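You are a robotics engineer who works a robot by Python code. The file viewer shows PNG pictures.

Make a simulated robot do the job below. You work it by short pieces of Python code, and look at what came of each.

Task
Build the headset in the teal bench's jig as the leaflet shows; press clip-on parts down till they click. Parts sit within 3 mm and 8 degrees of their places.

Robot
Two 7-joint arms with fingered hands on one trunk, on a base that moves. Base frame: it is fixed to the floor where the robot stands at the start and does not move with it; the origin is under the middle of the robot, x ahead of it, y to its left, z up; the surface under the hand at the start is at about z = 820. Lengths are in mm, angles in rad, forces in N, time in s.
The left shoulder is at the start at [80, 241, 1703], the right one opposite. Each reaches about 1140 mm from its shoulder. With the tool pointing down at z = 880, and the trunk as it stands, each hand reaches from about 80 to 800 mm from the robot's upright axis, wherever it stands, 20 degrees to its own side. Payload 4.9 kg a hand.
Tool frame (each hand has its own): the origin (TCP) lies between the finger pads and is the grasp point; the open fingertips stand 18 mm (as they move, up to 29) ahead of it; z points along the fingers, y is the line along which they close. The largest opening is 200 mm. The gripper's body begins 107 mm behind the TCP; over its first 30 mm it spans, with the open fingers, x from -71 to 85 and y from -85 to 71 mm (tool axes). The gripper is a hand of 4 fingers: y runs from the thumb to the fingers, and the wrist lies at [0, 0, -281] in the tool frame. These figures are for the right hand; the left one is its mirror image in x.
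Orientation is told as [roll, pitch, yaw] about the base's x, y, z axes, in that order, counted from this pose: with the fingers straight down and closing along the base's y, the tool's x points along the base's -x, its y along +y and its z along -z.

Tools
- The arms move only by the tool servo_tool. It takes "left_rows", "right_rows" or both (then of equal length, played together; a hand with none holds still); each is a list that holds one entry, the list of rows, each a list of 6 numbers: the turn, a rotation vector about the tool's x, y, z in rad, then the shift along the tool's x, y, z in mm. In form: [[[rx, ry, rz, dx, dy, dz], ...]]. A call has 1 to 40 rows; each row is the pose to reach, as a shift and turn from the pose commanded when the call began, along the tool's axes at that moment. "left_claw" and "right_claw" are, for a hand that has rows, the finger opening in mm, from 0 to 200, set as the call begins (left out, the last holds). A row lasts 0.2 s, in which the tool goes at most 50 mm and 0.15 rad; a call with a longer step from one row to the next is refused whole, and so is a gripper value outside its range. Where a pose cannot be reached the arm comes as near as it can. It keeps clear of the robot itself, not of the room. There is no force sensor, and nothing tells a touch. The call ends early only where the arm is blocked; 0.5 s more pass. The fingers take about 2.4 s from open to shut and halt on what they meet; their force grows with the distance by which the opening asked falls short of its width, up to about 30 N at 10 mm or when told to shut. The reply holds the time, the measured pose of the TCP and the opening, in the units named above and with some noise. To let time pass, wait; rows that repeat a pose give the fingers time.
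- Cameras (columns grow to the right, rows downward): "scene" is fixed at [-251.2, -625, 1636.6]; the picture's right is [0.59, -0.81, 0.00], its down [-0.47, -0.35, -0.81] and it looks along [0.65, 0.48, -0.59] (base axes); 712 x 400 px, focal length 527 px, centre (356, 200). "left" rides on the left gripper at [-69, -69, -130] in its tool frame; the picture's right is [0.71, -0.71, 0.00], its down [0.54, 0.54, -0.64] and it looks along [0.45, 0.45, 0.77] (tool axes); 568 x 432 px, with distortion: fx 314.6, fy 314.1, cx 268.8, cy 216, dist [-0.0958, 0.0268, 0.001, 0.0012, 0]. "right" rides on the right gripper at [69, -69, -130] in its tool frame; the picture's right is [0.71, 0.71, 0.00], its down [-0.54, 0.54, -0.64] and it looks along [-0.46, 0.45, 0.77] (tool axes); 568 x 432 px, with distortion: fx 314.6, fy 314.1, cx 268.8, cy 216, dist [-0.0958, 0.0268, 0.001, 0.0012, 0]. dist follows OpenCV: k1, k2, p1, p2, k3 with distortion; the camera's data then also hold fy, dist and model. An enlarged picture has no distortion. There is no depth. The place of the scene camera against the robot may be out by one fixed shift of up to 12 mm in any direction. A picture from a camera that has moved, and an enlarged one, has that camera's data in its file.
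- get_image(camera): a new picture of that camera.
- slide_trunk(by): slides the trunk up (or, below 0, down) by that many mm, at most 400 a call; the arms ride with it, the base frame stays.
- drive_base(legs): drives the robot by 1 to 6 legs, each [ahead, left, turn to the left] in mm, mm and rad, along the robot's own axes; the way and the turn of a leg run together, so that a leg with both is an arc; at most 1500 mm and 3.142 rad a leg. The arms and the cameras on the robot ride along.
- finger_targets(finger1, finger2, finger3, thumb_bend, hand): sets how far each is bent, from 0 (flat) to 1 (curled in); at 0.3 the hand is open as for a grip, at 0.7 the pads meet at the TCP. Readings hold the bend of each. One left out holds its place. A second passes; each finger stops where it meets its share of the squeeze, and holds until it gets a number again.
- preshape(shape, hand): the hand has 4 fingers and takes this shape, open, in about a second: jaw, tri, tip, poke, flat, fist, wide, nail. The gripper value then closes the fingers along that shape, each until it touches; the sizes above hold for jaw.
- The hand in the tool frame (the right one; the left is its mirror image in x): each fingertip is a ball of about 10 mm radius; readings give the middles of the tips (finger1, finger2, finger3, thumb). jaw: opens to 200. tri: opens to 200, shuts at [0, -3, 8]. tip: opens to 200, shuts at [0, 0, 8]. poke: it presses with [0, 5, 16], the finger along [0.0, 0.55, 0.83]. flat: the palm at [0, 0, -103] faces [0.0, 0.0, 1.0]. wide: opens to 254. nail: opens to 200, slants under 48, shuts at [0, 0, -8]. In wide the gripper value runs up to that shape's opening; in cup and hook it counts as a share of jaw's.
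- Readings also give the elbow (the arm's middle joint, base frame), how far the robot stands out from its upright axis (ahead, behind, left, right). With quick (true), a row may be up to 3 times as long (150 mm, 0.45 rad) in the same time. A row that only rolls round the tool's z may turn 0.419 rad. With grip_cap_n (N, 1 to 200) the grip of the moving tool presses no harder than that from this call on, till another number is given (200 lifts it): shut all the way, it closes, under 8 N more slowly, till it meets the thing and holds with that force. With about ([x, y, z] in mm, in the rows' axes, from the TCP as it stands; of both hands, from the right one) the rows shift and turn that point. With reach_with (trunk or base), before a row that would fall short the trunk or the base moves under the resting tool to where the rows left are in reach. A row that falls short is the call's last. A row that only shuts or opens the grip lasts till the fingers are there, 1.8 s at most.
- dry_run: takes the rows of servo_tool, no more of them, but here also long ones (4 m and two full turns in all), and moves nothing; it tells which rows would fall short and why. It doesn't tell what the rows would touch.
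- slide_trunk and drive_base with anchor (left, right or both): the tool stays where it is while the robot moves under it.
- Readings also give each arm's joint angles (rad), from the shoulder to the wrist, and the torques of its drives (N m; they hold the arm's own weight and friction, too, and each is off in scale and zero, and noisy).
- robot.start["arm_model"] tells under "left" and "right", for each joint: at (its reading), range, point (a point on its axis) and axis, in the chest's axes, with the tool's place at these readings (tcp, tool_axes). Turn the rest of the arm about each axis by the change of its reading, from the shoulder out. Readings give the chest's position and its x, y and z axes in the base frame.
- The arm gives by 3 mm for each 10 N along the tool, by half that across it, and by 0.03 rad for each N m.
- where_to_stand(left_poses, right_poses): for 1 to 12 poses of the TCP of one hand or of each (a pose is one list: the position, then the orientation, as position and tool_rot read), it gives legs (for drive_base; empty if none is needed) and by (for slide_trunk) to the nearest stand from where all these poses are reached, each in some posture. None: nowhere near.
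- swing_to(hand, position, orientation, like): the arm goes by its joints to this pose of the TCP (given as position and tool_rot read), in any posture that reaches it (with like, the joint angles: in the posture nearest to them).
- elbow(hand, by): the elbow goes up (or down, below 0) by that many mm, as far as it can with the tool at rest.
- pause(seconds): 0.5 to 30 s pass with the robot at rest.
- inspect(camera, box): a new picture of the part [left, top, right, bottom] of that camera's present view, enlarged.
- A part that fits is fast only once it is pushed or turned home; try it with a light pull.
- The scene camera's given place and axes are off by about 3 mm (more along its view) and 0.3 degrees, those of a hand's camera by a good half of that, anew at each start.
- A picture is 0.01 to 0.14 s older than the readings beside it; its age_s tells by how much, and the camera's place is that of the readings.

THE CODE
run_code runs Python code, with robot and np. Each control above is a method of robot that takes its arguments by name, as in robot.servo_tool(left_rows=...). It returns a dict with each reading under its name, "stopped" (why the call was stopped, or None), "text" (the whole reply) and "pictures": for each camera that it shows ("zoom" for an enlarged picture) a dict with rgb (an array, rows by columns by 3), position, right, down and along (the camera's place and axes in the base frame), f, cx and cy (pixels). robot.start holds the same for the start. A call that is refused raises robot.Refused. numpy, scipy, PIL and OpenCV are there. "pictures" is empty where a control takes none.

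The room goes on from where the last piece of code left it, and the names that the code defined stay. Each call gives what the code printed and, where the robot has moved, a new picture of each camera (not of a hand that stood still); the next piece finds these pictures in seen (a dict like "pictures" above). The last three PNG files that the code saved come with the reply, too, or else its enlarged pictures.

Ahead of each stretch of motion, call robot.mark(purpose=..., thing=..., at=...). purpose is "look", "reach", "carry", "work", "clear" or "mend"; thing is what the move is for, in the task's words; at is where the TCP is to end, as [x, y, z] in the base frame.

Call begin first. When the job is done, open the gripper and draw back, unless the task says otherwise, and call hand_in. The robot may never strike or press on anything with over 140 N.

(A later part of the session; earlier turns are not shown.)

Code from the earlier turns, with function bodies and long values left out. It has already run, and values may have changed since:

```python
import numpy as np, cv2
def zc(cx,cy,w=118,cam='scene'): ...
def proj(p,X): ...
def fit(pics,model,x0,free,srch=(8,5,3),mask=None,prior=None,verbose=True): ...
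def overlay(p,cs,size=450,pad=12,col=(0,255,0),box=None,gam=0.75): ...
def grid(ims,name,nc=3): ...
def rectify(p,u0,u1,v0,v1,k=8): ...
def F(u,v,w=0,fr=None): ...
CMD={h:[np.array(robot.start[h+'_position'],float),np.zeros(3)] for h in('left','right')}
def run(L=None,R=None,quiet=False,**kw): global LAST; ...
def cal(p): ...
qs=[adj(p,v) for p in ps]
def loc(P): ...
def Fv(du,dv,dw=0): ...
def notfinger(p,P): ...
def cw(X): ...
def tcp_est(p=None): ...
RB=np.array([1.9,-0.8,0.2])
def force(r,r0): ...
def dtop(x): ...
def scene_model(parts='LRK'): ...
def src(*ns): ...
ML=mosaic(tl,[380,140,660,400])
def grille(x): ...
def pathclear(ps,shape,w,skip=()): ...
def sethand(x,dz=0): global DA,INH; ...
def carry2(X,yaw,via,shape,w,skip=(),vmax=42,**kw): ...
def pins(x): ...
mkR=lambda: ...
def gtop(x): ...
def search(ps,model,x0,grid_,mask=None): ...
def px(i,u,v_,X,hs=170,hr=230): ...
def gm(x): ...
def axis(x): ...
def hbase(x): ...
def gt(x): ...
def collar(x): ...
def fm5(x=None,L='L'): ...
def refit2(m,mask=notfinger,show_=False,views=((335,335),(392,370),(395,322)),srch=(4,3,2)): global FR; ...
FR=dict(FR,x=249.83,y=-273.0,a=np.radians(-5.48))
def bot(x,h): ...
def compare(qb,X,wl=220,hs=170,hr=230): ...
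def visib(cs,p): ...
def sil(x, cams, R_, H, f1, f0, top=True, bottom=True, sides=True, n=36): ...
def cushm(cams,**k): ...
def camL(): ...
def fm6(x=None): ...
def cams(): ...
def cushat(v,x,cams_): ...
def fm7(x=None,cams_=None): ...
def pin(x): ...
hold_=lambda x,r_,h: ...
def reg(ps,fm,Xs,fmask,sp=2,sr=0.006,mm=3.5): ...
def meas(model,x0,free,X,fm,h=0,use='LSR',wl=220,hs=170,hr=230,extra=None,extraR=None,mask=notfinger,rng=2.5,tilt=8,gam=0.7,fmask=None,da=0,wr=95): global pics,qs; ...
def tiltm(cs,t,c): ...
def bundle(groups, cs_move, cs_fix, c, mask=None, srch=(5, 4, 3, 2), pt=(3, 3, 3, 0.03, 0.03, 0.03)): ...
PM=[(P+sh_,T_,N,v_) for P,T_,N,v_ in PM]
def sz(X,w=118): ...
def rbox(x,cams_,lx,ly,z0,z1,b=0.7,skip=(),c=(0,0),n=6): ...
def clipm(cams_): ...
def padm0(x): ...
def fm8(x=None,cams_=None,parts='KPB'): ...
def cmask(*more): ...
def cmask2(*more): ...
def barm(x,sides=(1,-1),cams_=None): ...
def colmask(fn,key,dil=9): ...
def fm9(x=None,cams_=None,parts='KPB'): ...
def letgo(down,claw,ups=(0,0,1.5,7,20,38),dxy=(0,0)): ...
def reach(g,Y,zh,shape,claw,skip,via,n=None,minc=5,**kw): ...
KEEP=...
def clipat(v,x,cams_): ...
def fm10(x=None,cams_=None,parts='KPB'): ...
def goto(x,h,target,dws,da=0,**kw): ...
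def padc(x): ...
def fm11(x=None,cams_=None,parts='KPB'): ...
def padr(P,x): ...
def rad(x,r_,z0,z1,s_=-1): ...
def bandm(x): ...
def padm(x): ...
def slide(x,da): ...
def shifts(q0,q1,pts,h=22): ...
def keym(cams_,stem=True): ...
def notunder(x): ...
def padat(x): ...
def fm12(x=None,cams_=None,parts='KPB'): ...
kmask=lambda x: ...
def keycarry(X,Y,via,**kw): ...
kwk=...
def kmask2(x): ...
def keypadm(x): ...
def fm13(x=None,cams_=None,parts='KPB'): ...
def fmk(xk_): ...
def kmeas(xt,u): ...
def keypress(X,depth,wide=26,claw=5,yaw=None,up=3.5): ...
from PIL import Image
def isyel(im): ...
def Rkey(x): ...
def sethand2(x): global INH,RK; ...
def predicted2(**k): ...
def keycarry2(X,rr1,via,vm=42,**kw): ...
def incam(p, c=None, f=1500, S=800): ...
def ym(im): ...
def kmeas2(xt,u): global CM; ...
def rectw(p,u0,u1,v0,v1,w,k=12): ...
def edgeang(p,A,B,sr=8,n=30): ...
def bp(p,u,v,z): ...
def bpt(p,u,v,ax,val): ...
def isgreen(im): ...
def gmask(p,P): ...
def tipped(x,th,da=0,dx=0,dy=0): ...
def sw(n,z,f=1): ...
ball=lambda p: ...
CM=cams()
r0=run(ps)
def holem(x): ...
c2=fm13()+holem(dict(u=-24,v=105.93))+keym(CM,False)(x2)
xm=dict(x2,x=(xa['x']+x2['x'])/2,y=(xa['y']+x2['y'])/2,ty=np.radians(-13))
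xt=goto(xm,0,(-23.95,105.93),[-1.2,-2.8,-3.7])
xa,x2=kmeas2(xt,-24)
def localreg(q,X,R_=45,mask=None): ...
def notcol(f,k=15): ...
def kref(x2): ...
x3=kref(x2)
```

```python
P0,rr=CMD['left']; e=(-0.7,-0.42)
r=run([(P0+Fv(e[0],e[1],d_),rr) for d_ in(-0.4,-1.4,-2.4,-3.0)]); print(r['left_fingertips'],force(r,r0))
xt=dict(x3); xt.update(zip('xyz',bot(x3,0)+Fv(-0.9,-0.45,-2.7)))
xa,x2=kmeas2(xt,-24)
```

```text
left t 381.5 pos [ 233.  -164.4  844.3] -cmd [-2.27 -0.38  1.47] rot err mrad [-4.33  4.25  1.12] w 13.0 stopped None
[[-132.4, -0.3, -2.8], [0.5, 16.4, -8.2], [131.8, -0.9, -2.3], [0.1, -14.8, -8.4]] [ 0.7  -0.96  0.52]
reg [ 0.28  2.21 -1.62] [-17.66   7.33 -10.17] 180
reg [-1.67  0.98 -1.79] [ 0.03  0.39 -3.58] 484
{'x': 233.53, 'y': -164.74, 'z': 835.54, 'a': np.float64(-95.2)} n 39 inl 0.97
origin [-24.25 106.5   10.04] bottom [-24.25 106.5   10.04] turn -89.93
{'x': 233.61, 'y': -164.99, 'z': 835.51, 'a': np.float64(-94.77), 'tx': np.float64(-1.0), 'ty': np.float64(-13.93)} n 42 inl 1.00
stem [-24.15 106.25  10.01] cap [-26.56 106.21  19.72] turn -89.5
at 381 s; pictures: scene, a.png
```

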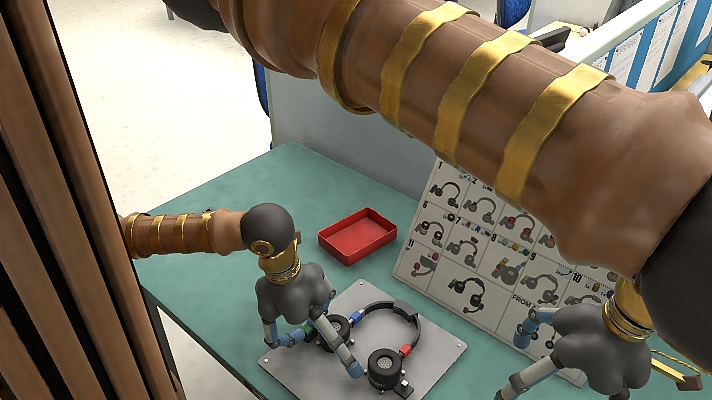

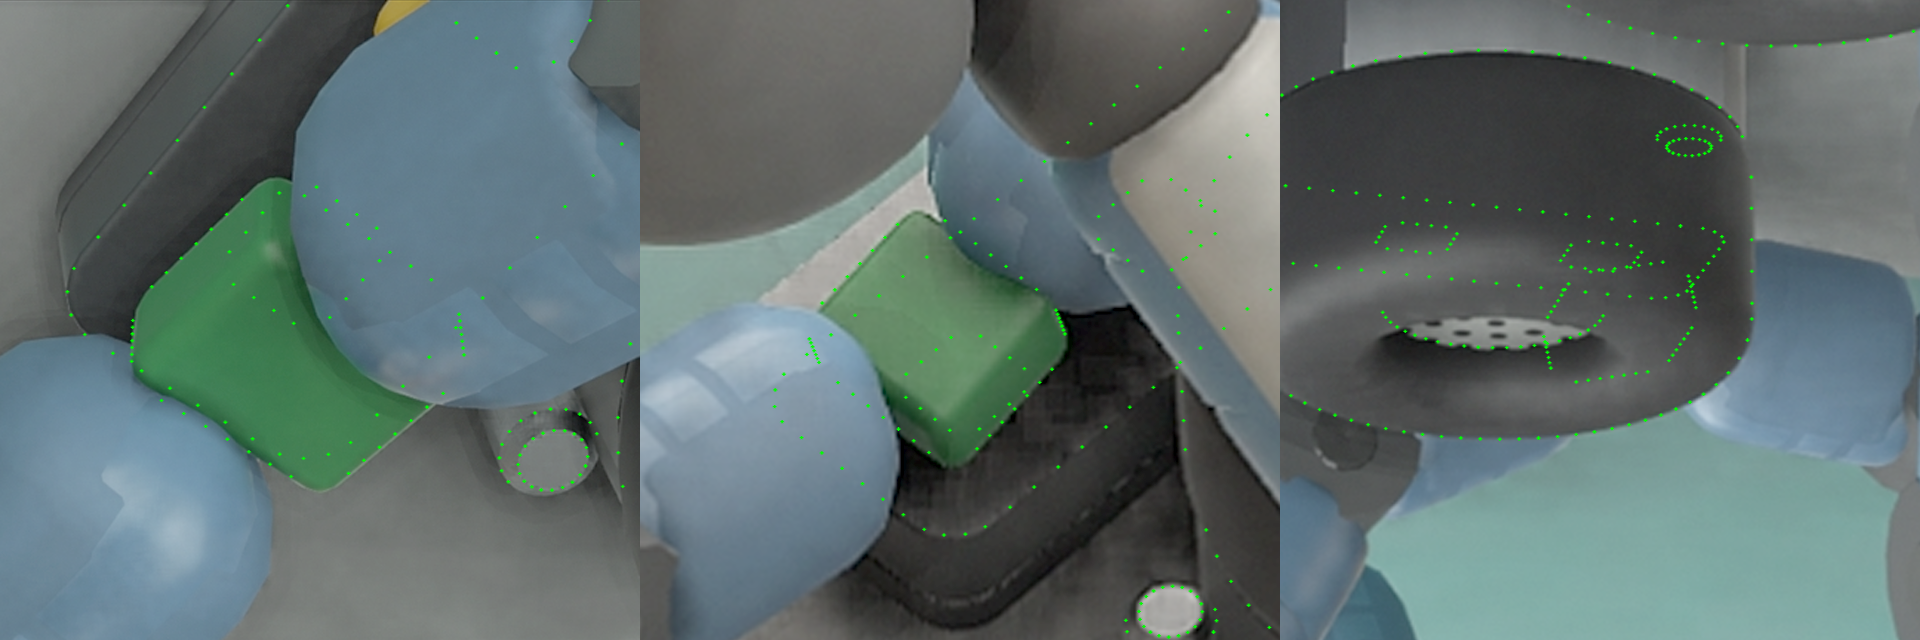

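```python
P0,rA=CMD['left']; PA=P0+Fv(-0.2,-0.1,-1.0)
r=run([(PA,rA)],quiet=True); print(force(r,r0))
robot.mark(purpose='clear',thing='green key',at=[float(v) for v in cw(F(-24.5,105.9,30.5))])
rB=np.array([0,0,FR['a']+np.radians(-270-6)]); PB=cw(F(-24.3,106.1,30.5))
ps=[(PA+[0,0,0.5],rA),(PA+[0,0,1.2],rA),(PA+[0,0,4],rA),((PA+PB)/2+[0,0,3],(rA+rB)/2),(PB,rB)]
r0=run(ps,left_claw=25,grip_cap_n=20); print(r0['left_fingertips'])
xt=dict(x2,tx=0,ty=0,a=FR['a']+np.radians(-90)); xt.update(zip('xyz',F(-24,105.9,7.7)))
CM=cams(); xa=meas(keym(CM,False),xt,'x y z a',F(-24,106,20),fm13()+PM,use='LS',rng=1.5,mask=kmask2(xt),da=8,**kwk)
x2=fit(qs[:2],keym(CM,False),xa,'x y z a tx ty',mask=kmask2(xa),srch=(4,3,2),prior=dict(tx=0.05,ty=0.05)); print('stem',loc(bot(x2,0)),'cap',loc(bot(x2,-10)),'turn',round(np.degrees(x2['a']-FR['a']),1))
```

```text
[ 0.74 -0.11  2.  ]
left t 384.2 pos [ 236.1 -166.7  857.2] -cmd [-1.04 -1.37  2.  ] rot err mrad [ 4.12  0.19 -5.18] w 24.7 stopped None
[[-145.4, -0.2, -12.1], [0.4, 21.8, -7.9], [144.0, -0.5, -10.9], [-0.1, -21.8, -8.2]]
reg [-17.21   7.62  -2.1 ] [-34.1  -64.35  47.59] 138
reg [ 6.39  1.63 -0.25] [ 0.07  1.66 15.38] 470
{'x': 234.87, 'y': -165.24, 'z': 833.41, 'a': np.float64(-95.93)} n 44 inl 0.73
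origin [-22.87 106.12   7.91] bottom [-22.87 106.12   7.91] turn -90.67
{'x': 234.9, 'y': -165.26, 'z': 833.33, 'a': np.float64(-95.87), 'tx': np.float64(-0.1), 'ty': np.float64(-1.24)} n 46 inl 0.83
stem [-22.83 106.1    7.83] cap [-23.05 106.1   17.83] turn -90.6
at 384 s; pictures: scene, left, a.png
```

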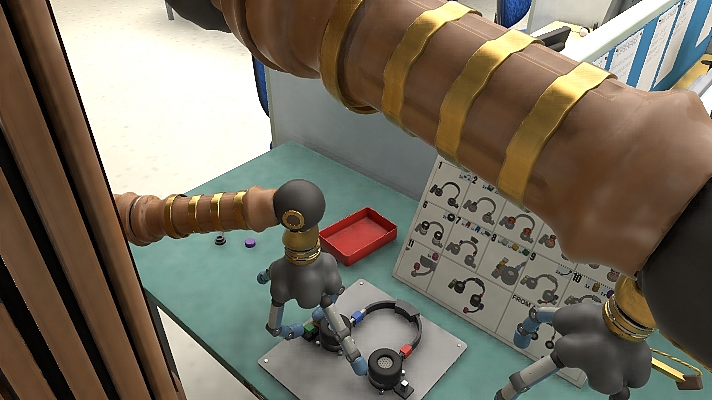

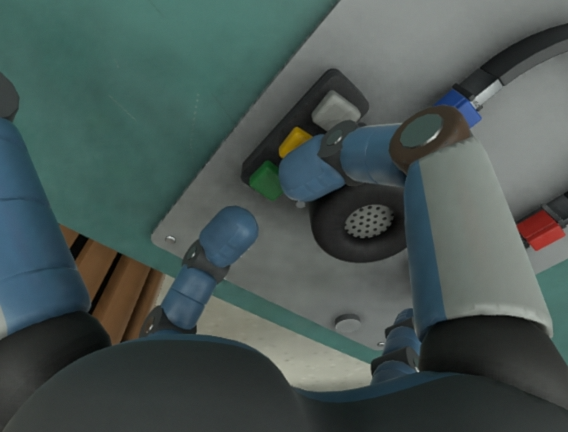

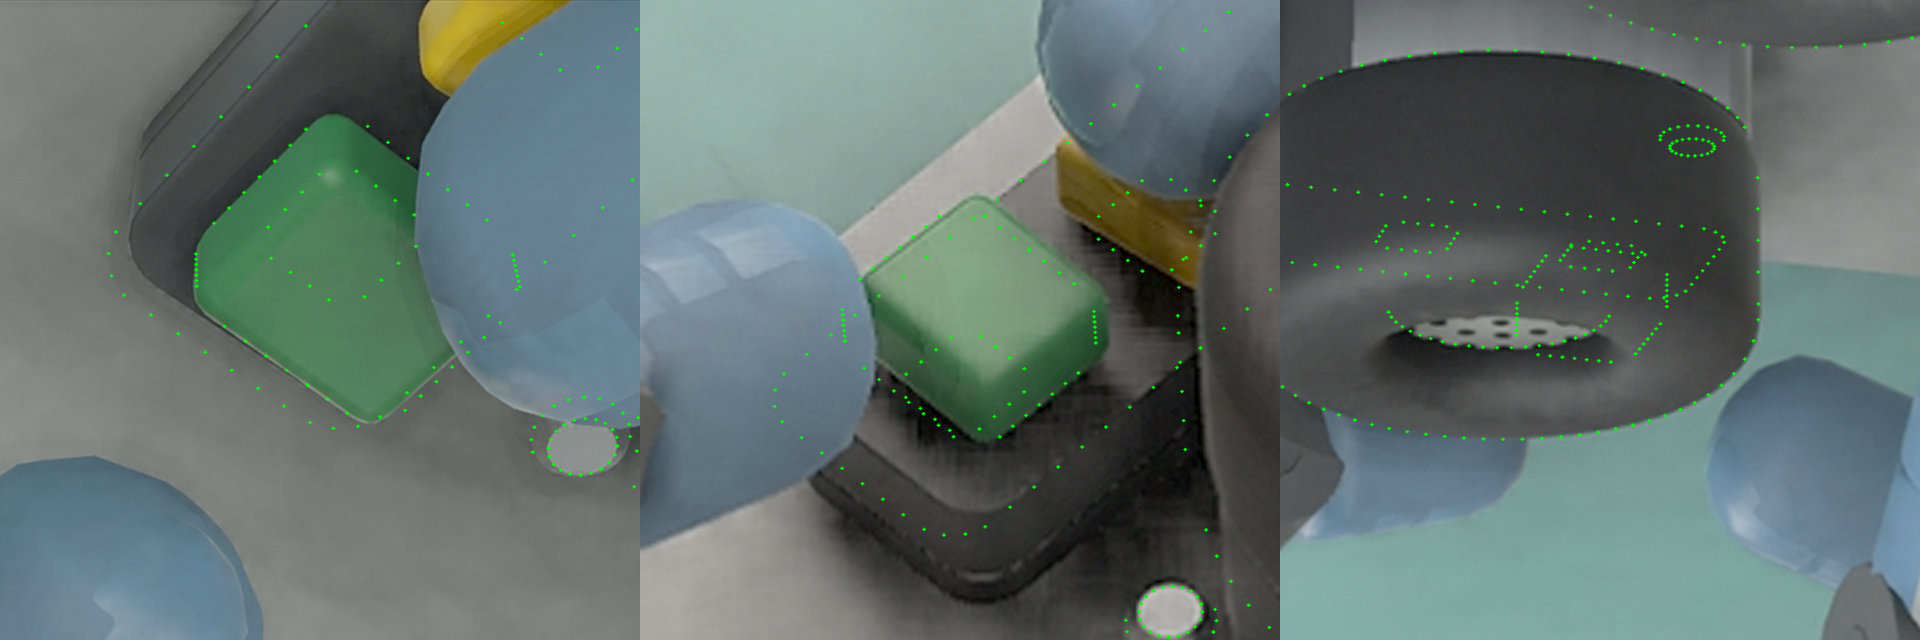

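```python
FR0=dict(FR); print(FR0['x'],FR0['y'],np.degrees(FR0['a']))
ps_=[cal(zc(u,v_,118)) for u,v_ in((335,335),(392,370),(395,322))]
m=lambda x:fm13(x,CM[1:])
y=search(ps_,m,FR,dict(x=np.arange(-1,4,0.5),y=np.arange(-2,2.1,0.5),a=np.arange(-0.03,0.0121,0.003)),notfinger)
y=fit(ps_,m,y,'x y a',srch=(4,3,2),mask=notfinger); y2=fit(ps_,m,y,'x y z a',srch=(4,3,2),mask=notfinger)
grid([overlay(p,m(y)+PM,640,box=(356,200,200),gam=0.7) for p in ps_],'a.png',3)
```

```text
247.90208980565106 -273.01060228955777 -5.265294211245703
{'x': 249.74, 'y': -273.14, 'a': np.float64(-6.07)} n 490 inl 0.83
{'x': 249.82, 'y': -273.1, 'z': 825.39, 'a': np.float64(-6.07)} n 491 inl 0.81
at 384 s; pictures: a.png
```

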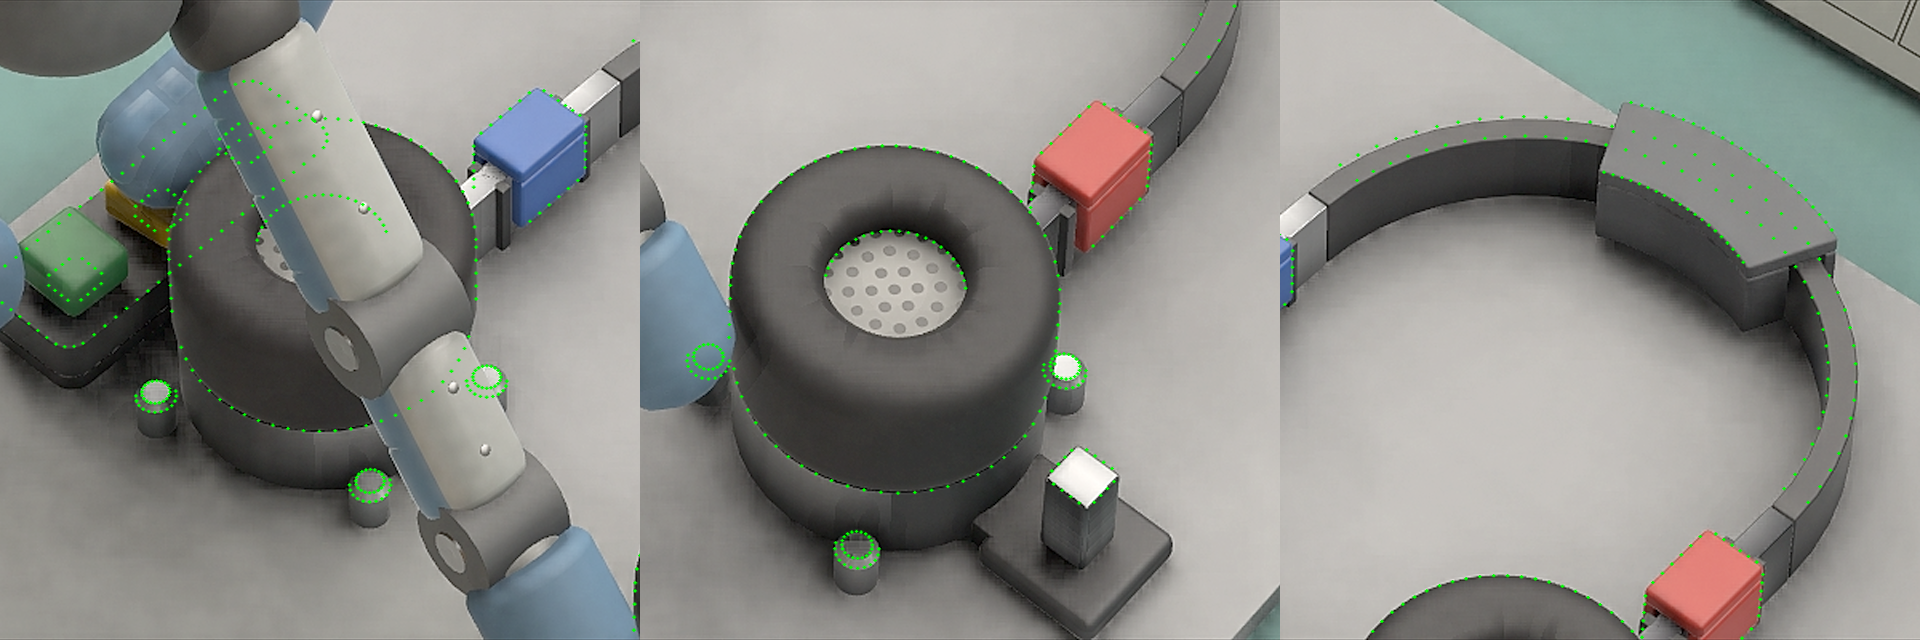

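```python
FR=y
pins=np.array([c[0].mean(0) for c in PM])[::2]; print(np.round([loc(p) for p in pins],1))
xt=dict(x2,tx=0,ty=0,a=FR['a']+np.radians(-90)); xt.update(zip('xyz',F(-24,105.9,7.7)))
CM=cams(); xa=meas(keym(CM,False),xt,'x y z a',F(-24,106,20),fm13()+PM,use='LS',rng=1.5,mask=kmask2(xt),da=8,**kwk)
x2=fit(qs[:2],keym(CM,False),xa,'x y z a tx ty',mask=kmask2(xa),srch=(4,3,2),prior=dict(tx=0.05,ty=0.05)); print('stem',loc(bot(x2,0)),'cap',loc(bot(x2,-10)),'turn',round(np.degrees(x2['a']-FR['a']),1)); print(loc(tcp_est()-RB))
```

```text
[[-30.7  76.4   8. ]
 [-17.9  30.8   8. ]
 [ 15.6  31.1   8. ]
 [-17.3 -30.8   8. ]
 [-29.1 -76.7   8. ]
 [ 25.7 -81.    8. ]]
reg [-1.01  0.84 -1.25] [0.51 4.41 3.36] 148
reg [ 1.93  0.62 -0.44] [0.44 1.44 1.43] 518
{'x': 236.28, 'y': -165.33, 'z': 832.99, 'a': np.float64(-97.29)} n 59 inl 0.97
origin [-24.79 105.78   7.49] bottom [-24.79 105.78   7.49] turn -91.22
{'x': 236.45, 'y': -165.18, 'z': 833.01, 'a': np.float64(-97.25), 'tx': np.float64(0.79), 'ty': np.float64(-0.82)} n 61 inl 0.95
stem [-24.64 105.94   7.51] cap [-24.77 105.79  17.51] turn -91.2
[-27.33 105.5   30.78]
at 384 s; pictures: a.png
```

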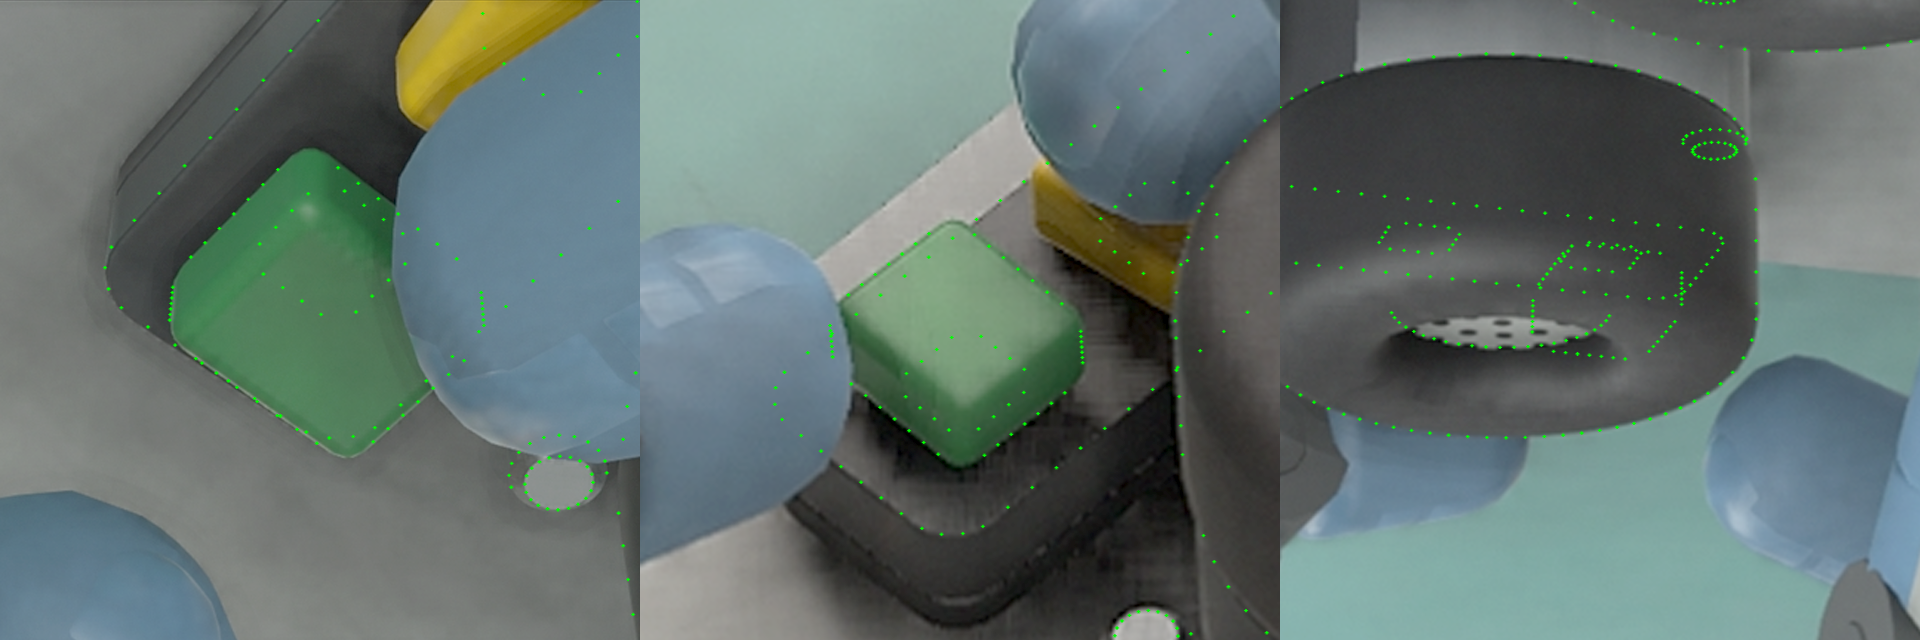

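```python
robot.mark(purpose='work',thing='green key',at=[float(v) for v in cw(F(-24.8,105.9,21))])
P0,rr=CMD['left']; e=loc(tcp_est()-RB)
PC=P0+Fv(-24.9-e[0],106.0-e[1],0)
ps=[(PC+Fv(-1,0,0),rr)]+[(PC+[0,0,-d_],rr) for d_ in(1.5,4.5,8,11,13.5,15.3)]
r=run(ps,left_claw=0,grip_cap_n=10); print(r['left_fingertips'],force(r,r0),loc(np.array(r['left_position'])-RB))
```

```text
left t 386.1 pos [ 239.5 -167.   847.7] -cmd [-0.12 -1.91  7.8 ] rot err mrad [-3.14 -0.39 -4.18] w 0.1 stopped None
[[-129.1, 0.0, -0.6], [-0.6, 7.1, -9.8], [127.8, -0.3, 1.4], [0.2, -6.9, -9.5]] [-0.25 -0.5  10.37] [-23.38 105.06  22.  ]
at 386 s; pictures: scene, left
```

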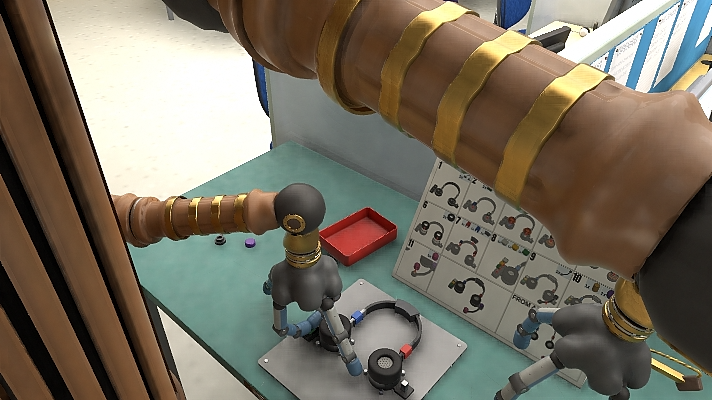

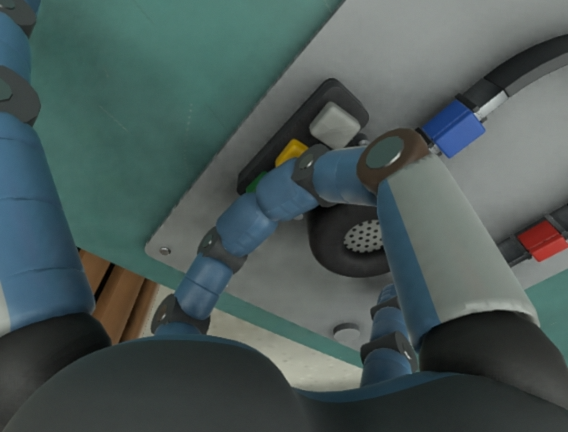

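```python
P0,rr=CMD['left']
r=run([(P0+[0,0,-2],rr)],quiet=True); print(force(r,r0))
P0,rr=CMD['left']
robot.mark(purpose='clear',thing='green key',at=[float(v) for v in P0+[0,0,54]])
r=run([(P0+[0,0,d_],rr) for d_ in(5,14,28,44,54)])
xt=dict(x2); xt.update(zip('xyz',F(-24.5,106,6.5)))
CM=cams(); xy=meas(keym(CM,False),xt,'x y z a',F(-10,106,18),fm13()+PM,use='LS',rng=1.0,mask=kmask2(xt),da=4,**dict(kwk,wl=150))
xg=dict(xt,a=FR['a']+np.radians(-84.2)); xg.update(zip('xyz',F(0,106,6.3))); xg=fit(qs[:2],keym(CM,False),xg,'x y z',mask=kmask2(xg),srch=(4,3,2)); print('yellow',loc(bot(xg,0)))
```

```text
[-1.12  1.24 14.27]
left t 388.3 pos [ 238.9 -165.6  893.5] -cmd [-0.72 -0.51  1.6 ] rot err mrad [-0.78  1.18 -4.18] w 0.1 stopped None
reg [-3.79  1.01 -0.17] [ -2.39 -13.61   0.23] 229
reg [ 0.72 -0.16  0.21] [-0.12  3.53  0.69] 568
{'x': 237.14, 'y': -165.06, 'z': 831.52, 'a': np.float64(-97.71)} n 83 inl 0.94
origin [-23.96 106.15   6.02] bottom [-23.96 106.15   6.02] turn -91.63
{'x': 260.97, 'y': -167.63, 'z': 831.79} n 70 inl 0.80
yellow [  0.01 106.1    6.29]
at 388 s; pictures: scene, left, a.png
```

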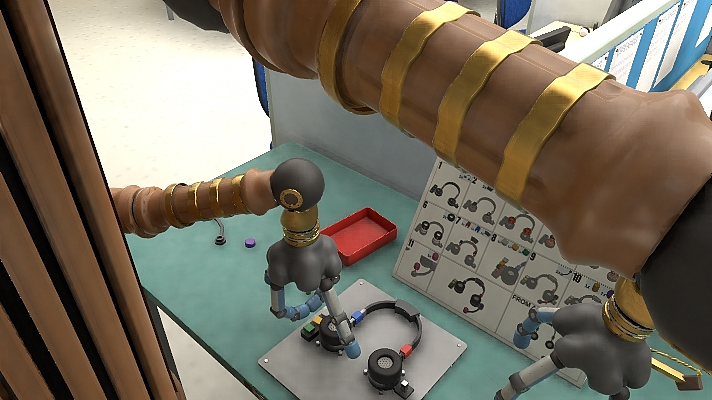

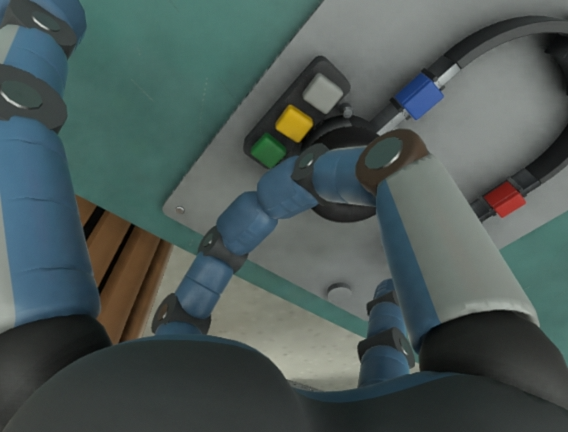

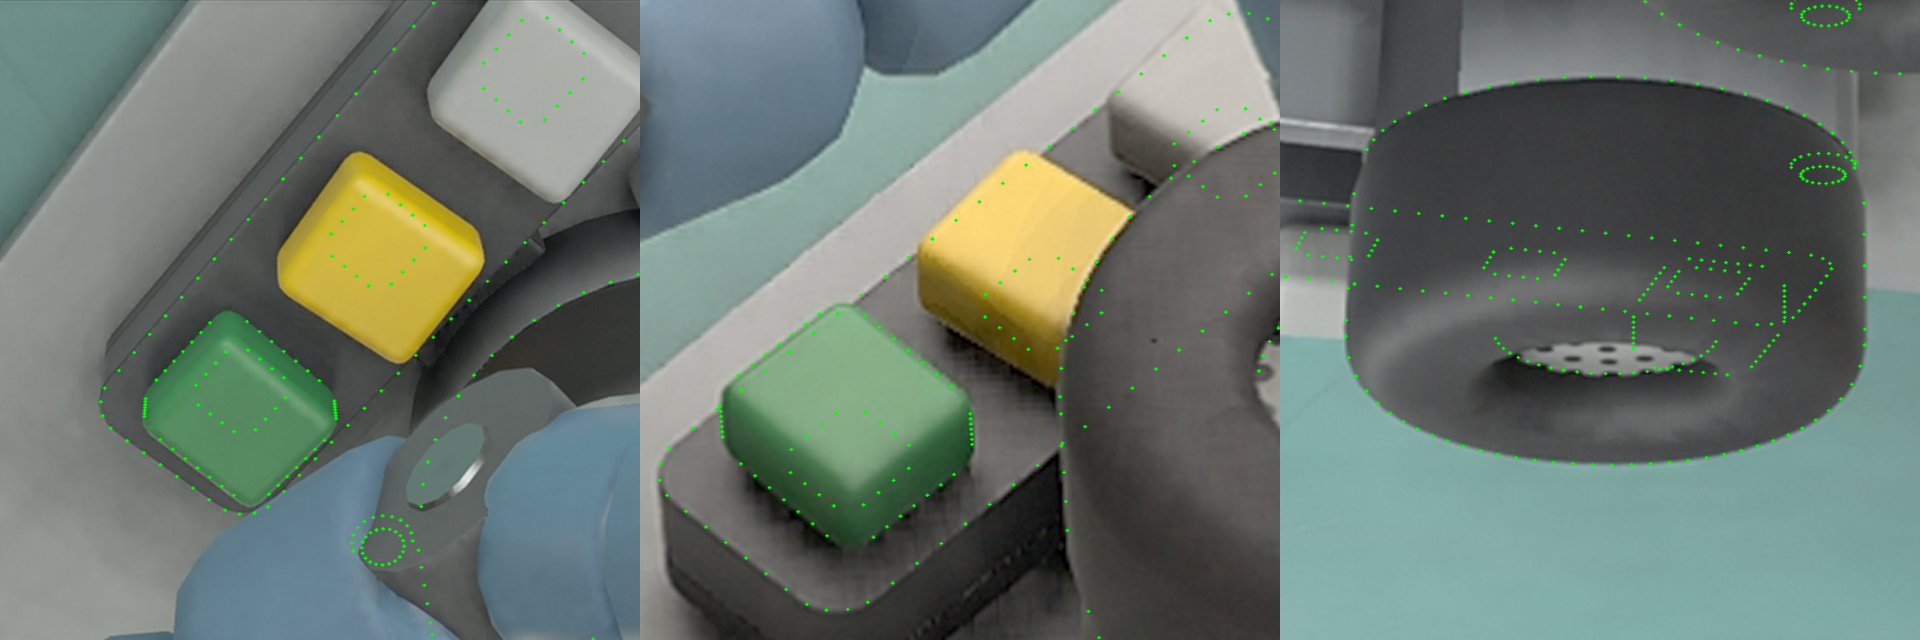

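```python
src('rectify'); print(type(ML), KEEP.keys())
ims=[]
for k in('boom1','boom2','boom5','boom5b','cap','capb'):
    p=KEEP[k]; ims.append(Image.fromarray((255*(p['rgb']/255.)**0.6).astype(np.uint8)))
W=Image.new('RGB',(568*3,432*2))
for i,im in enumerate(ims): W.paste(im.resize((568,432)),(568*(i%3),432*(i//3)))
W.save('b.png')
im=rectify(ML,0,420,0,300,4); Image.fromarray(im if isinstance(im,np.ndarray) else np.array(im)).save('a.png')
```

```text
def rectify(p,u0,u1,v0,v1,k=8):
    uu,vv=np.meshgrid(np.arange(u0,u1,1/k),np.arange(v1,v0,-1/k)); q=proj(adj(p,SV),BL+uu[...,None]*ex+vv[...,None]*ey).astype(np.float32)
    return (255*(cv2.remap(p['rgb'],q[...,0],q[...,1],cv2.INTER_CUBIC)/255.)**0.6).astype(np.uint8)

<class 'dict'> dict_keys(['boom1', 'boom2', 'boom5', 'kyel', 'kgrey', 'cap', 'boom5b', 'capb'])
at 388 s; pictures: b.png, a.png
```

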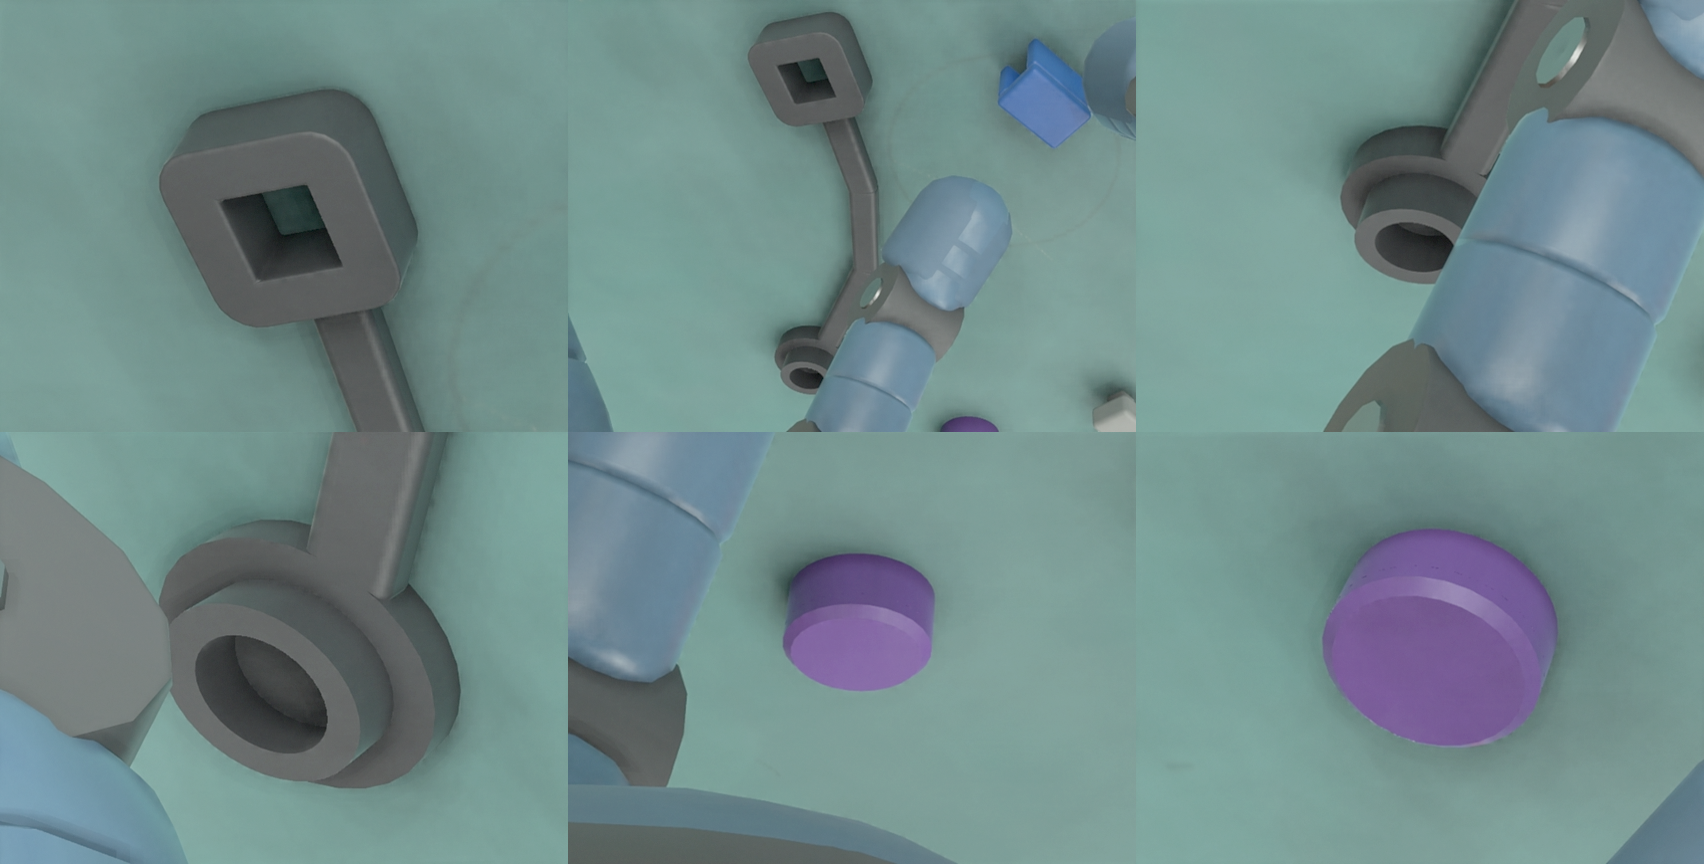

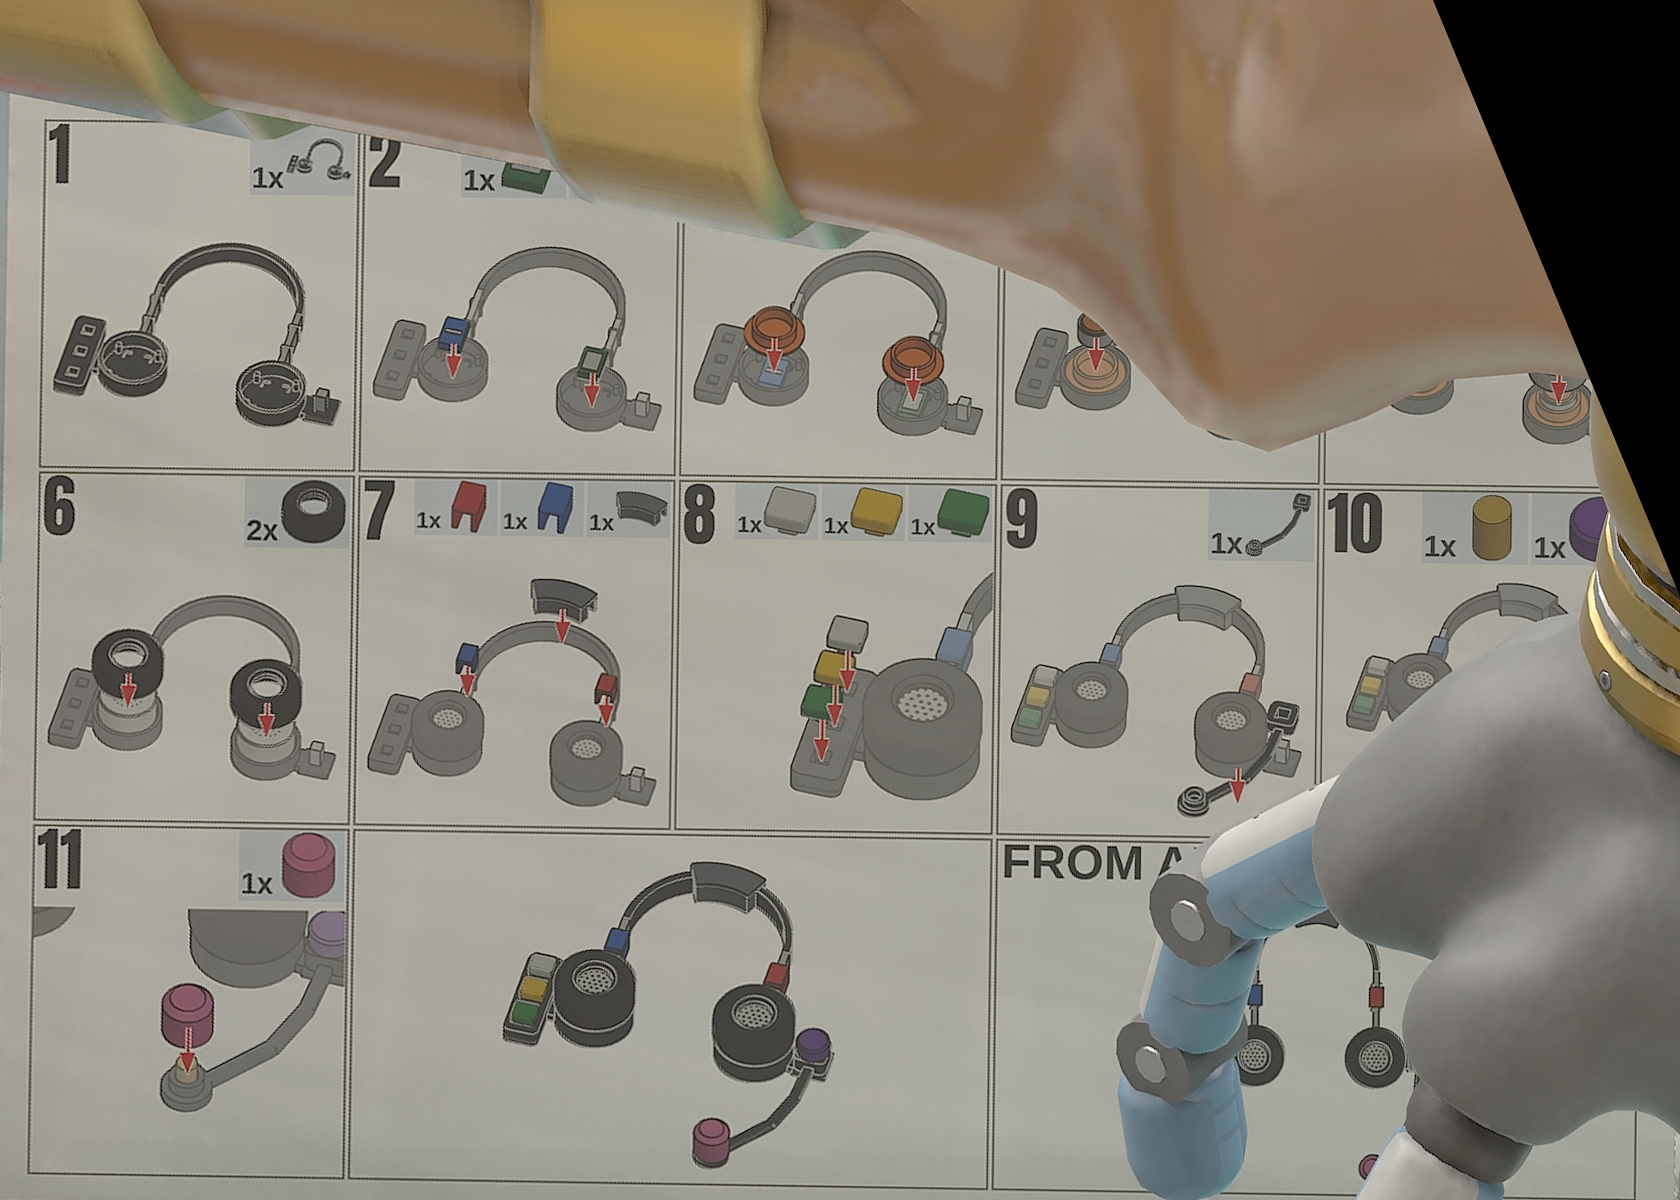

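```python
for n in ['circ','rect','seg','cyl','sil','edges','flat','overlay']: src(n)
qh=sz([383.6,288.4,825],45); qm=sz([329,187,825],45); qa=sz([360,235,825],118)
grid([overlay(qh,[ (np.array([[0,0,0.]]),np.array([[1.,0,0]]),np.array([[0,1.,0]]),'all')],600,box=(356,200,200),gam=0.6),overlay(qm,[ (np.array([[0,0,0.]]),np.array([[1.,0,0]]),np.array([[0,1.,0]]),'all')],600,box=(356,200,200),gam=0.6),overlay(qa,[ (np.array([[0,0,0.]]),np.array([[1.,0,0]]),np.array([[0,1.,0]]),'all')],600,box=(356,200,200),gam=0.6)],'a.png',3)
for k in KEEP: print(k,np.round(KEEP[k]['position'],1))
```

```text
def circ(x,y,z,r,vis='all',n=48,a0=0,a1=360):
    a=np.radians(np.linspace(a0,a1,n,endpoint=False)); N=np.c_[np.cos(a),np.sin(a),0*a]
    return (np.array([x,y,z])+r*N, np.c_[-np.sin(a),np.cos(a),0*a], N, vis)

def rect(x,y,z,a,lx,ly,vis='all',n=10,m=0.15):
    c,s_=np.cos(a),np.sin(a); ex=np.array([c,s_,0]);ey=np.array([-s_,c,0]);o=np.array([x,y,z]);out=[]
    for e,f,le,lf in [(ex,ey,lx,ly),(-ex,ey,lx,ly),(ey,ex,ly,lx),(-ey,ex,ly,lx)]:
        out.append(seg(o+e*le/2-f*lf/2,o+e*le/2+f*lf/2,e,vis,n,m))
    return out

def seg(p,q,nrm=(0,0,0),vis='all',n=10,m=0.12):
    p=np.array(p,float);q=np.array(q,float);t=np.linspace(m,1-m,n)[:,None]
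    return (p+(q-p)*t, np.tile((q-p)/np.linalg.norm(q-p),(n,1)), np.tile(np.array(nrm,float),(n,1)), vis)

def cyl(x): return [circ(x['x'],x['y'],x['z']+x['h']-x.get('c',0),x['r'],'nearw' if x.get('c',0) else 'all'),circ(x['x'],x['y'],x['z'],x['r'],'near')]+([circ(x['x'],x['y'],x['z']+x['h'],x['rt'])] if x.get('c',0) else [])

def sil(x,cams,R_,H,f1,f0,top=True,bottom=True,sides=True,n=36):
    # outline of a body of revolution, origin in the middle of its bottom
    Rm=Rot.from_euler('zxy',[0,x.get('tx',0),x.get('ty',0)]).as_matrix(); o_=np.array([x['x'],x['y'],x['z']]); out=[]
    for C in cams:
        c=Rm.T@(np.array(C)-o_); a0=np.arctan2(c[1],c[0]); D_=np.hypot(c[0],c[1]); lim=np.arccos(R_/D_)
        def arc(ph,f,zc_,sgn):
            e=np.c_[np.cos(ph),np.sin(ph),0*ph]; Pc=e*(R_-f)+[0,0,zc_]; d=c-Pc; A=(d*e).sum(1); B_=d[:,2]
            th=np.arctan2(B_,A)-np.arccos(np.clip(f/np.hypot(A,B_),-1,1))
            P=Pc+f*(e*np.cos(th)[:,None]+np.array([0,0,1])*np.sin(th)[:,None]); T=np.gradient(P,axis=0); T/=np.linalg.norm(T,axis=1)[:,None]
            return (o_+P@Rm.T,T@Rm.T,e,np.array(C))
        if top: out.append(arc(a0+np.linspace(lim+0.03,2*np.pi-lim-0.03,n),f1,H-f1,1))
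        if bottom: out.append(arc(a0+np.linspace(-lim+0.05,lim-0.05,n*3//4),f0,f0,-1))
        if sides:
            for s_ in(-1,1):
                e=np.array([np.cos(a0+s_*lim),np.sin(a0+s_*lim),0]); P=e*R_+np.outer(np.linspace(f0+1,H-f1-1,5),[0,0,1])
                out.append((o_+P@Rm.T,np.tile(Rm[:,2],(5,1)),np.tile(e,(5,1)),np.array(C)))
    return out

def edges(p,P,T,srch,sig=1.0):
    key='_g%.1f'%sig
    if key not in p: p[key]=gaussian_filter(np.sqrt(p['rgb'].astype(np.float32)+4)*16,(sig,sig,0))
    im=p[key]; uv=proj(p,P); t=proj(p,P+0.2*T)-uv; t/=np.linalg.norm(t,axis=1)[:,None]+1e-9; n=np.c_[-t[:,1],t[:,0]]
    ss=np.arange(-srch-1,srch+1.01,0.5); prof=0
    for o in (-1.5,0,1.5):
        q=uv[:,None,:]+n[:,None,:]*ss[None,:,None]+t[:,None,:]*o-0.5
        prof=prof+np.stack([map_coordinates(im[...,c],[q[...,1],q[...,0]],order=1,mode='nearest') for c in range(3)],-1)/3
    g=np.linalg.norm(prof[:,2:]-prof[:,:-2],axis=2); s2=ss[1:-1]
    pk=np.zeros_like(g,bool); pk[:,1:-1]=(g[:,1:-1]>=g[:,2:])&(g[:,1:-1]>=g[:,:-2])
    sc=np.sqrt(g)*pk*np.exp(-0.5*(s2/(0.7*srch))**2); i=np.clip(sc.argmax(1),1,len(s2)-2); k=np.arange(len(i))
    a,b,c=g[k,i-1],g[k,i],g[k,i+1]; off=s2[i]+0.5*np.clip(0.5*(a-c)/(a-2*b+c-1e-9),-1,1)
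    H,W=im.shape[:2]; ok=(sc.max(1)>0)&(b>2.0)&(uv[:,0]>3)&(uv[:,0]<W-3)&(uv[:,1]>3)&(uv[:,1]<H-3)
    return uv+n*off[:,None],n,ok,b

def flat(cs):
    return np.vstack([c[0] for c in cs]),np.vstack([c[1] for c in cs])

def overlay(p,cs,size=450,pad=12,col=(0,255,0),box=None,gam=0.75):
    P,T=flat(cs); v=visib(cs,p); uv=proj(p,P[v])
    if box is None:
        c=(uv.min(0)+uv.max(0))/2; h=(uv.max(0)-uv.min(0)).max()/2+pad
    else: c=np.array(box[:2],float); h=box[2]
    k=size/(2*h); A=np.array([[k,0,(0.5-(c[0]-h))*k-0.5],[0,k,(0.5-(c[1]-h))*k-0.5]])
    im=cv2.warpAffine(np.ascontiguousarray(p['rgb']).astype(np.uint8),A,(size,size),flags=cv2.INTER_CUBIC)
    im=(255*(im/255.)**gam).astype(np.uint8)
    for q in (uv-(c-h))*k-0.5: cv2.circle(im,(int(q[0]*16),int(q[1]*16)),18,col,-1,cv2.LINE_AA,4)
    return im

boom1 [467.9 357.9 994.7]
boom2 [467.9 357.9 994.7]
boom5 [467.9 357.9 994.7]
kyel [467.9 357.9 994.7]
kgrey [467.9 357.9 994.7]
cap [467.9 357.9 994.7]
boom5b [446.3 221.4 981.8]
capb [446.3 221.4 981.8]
at 388 s; pictures: a.png
```

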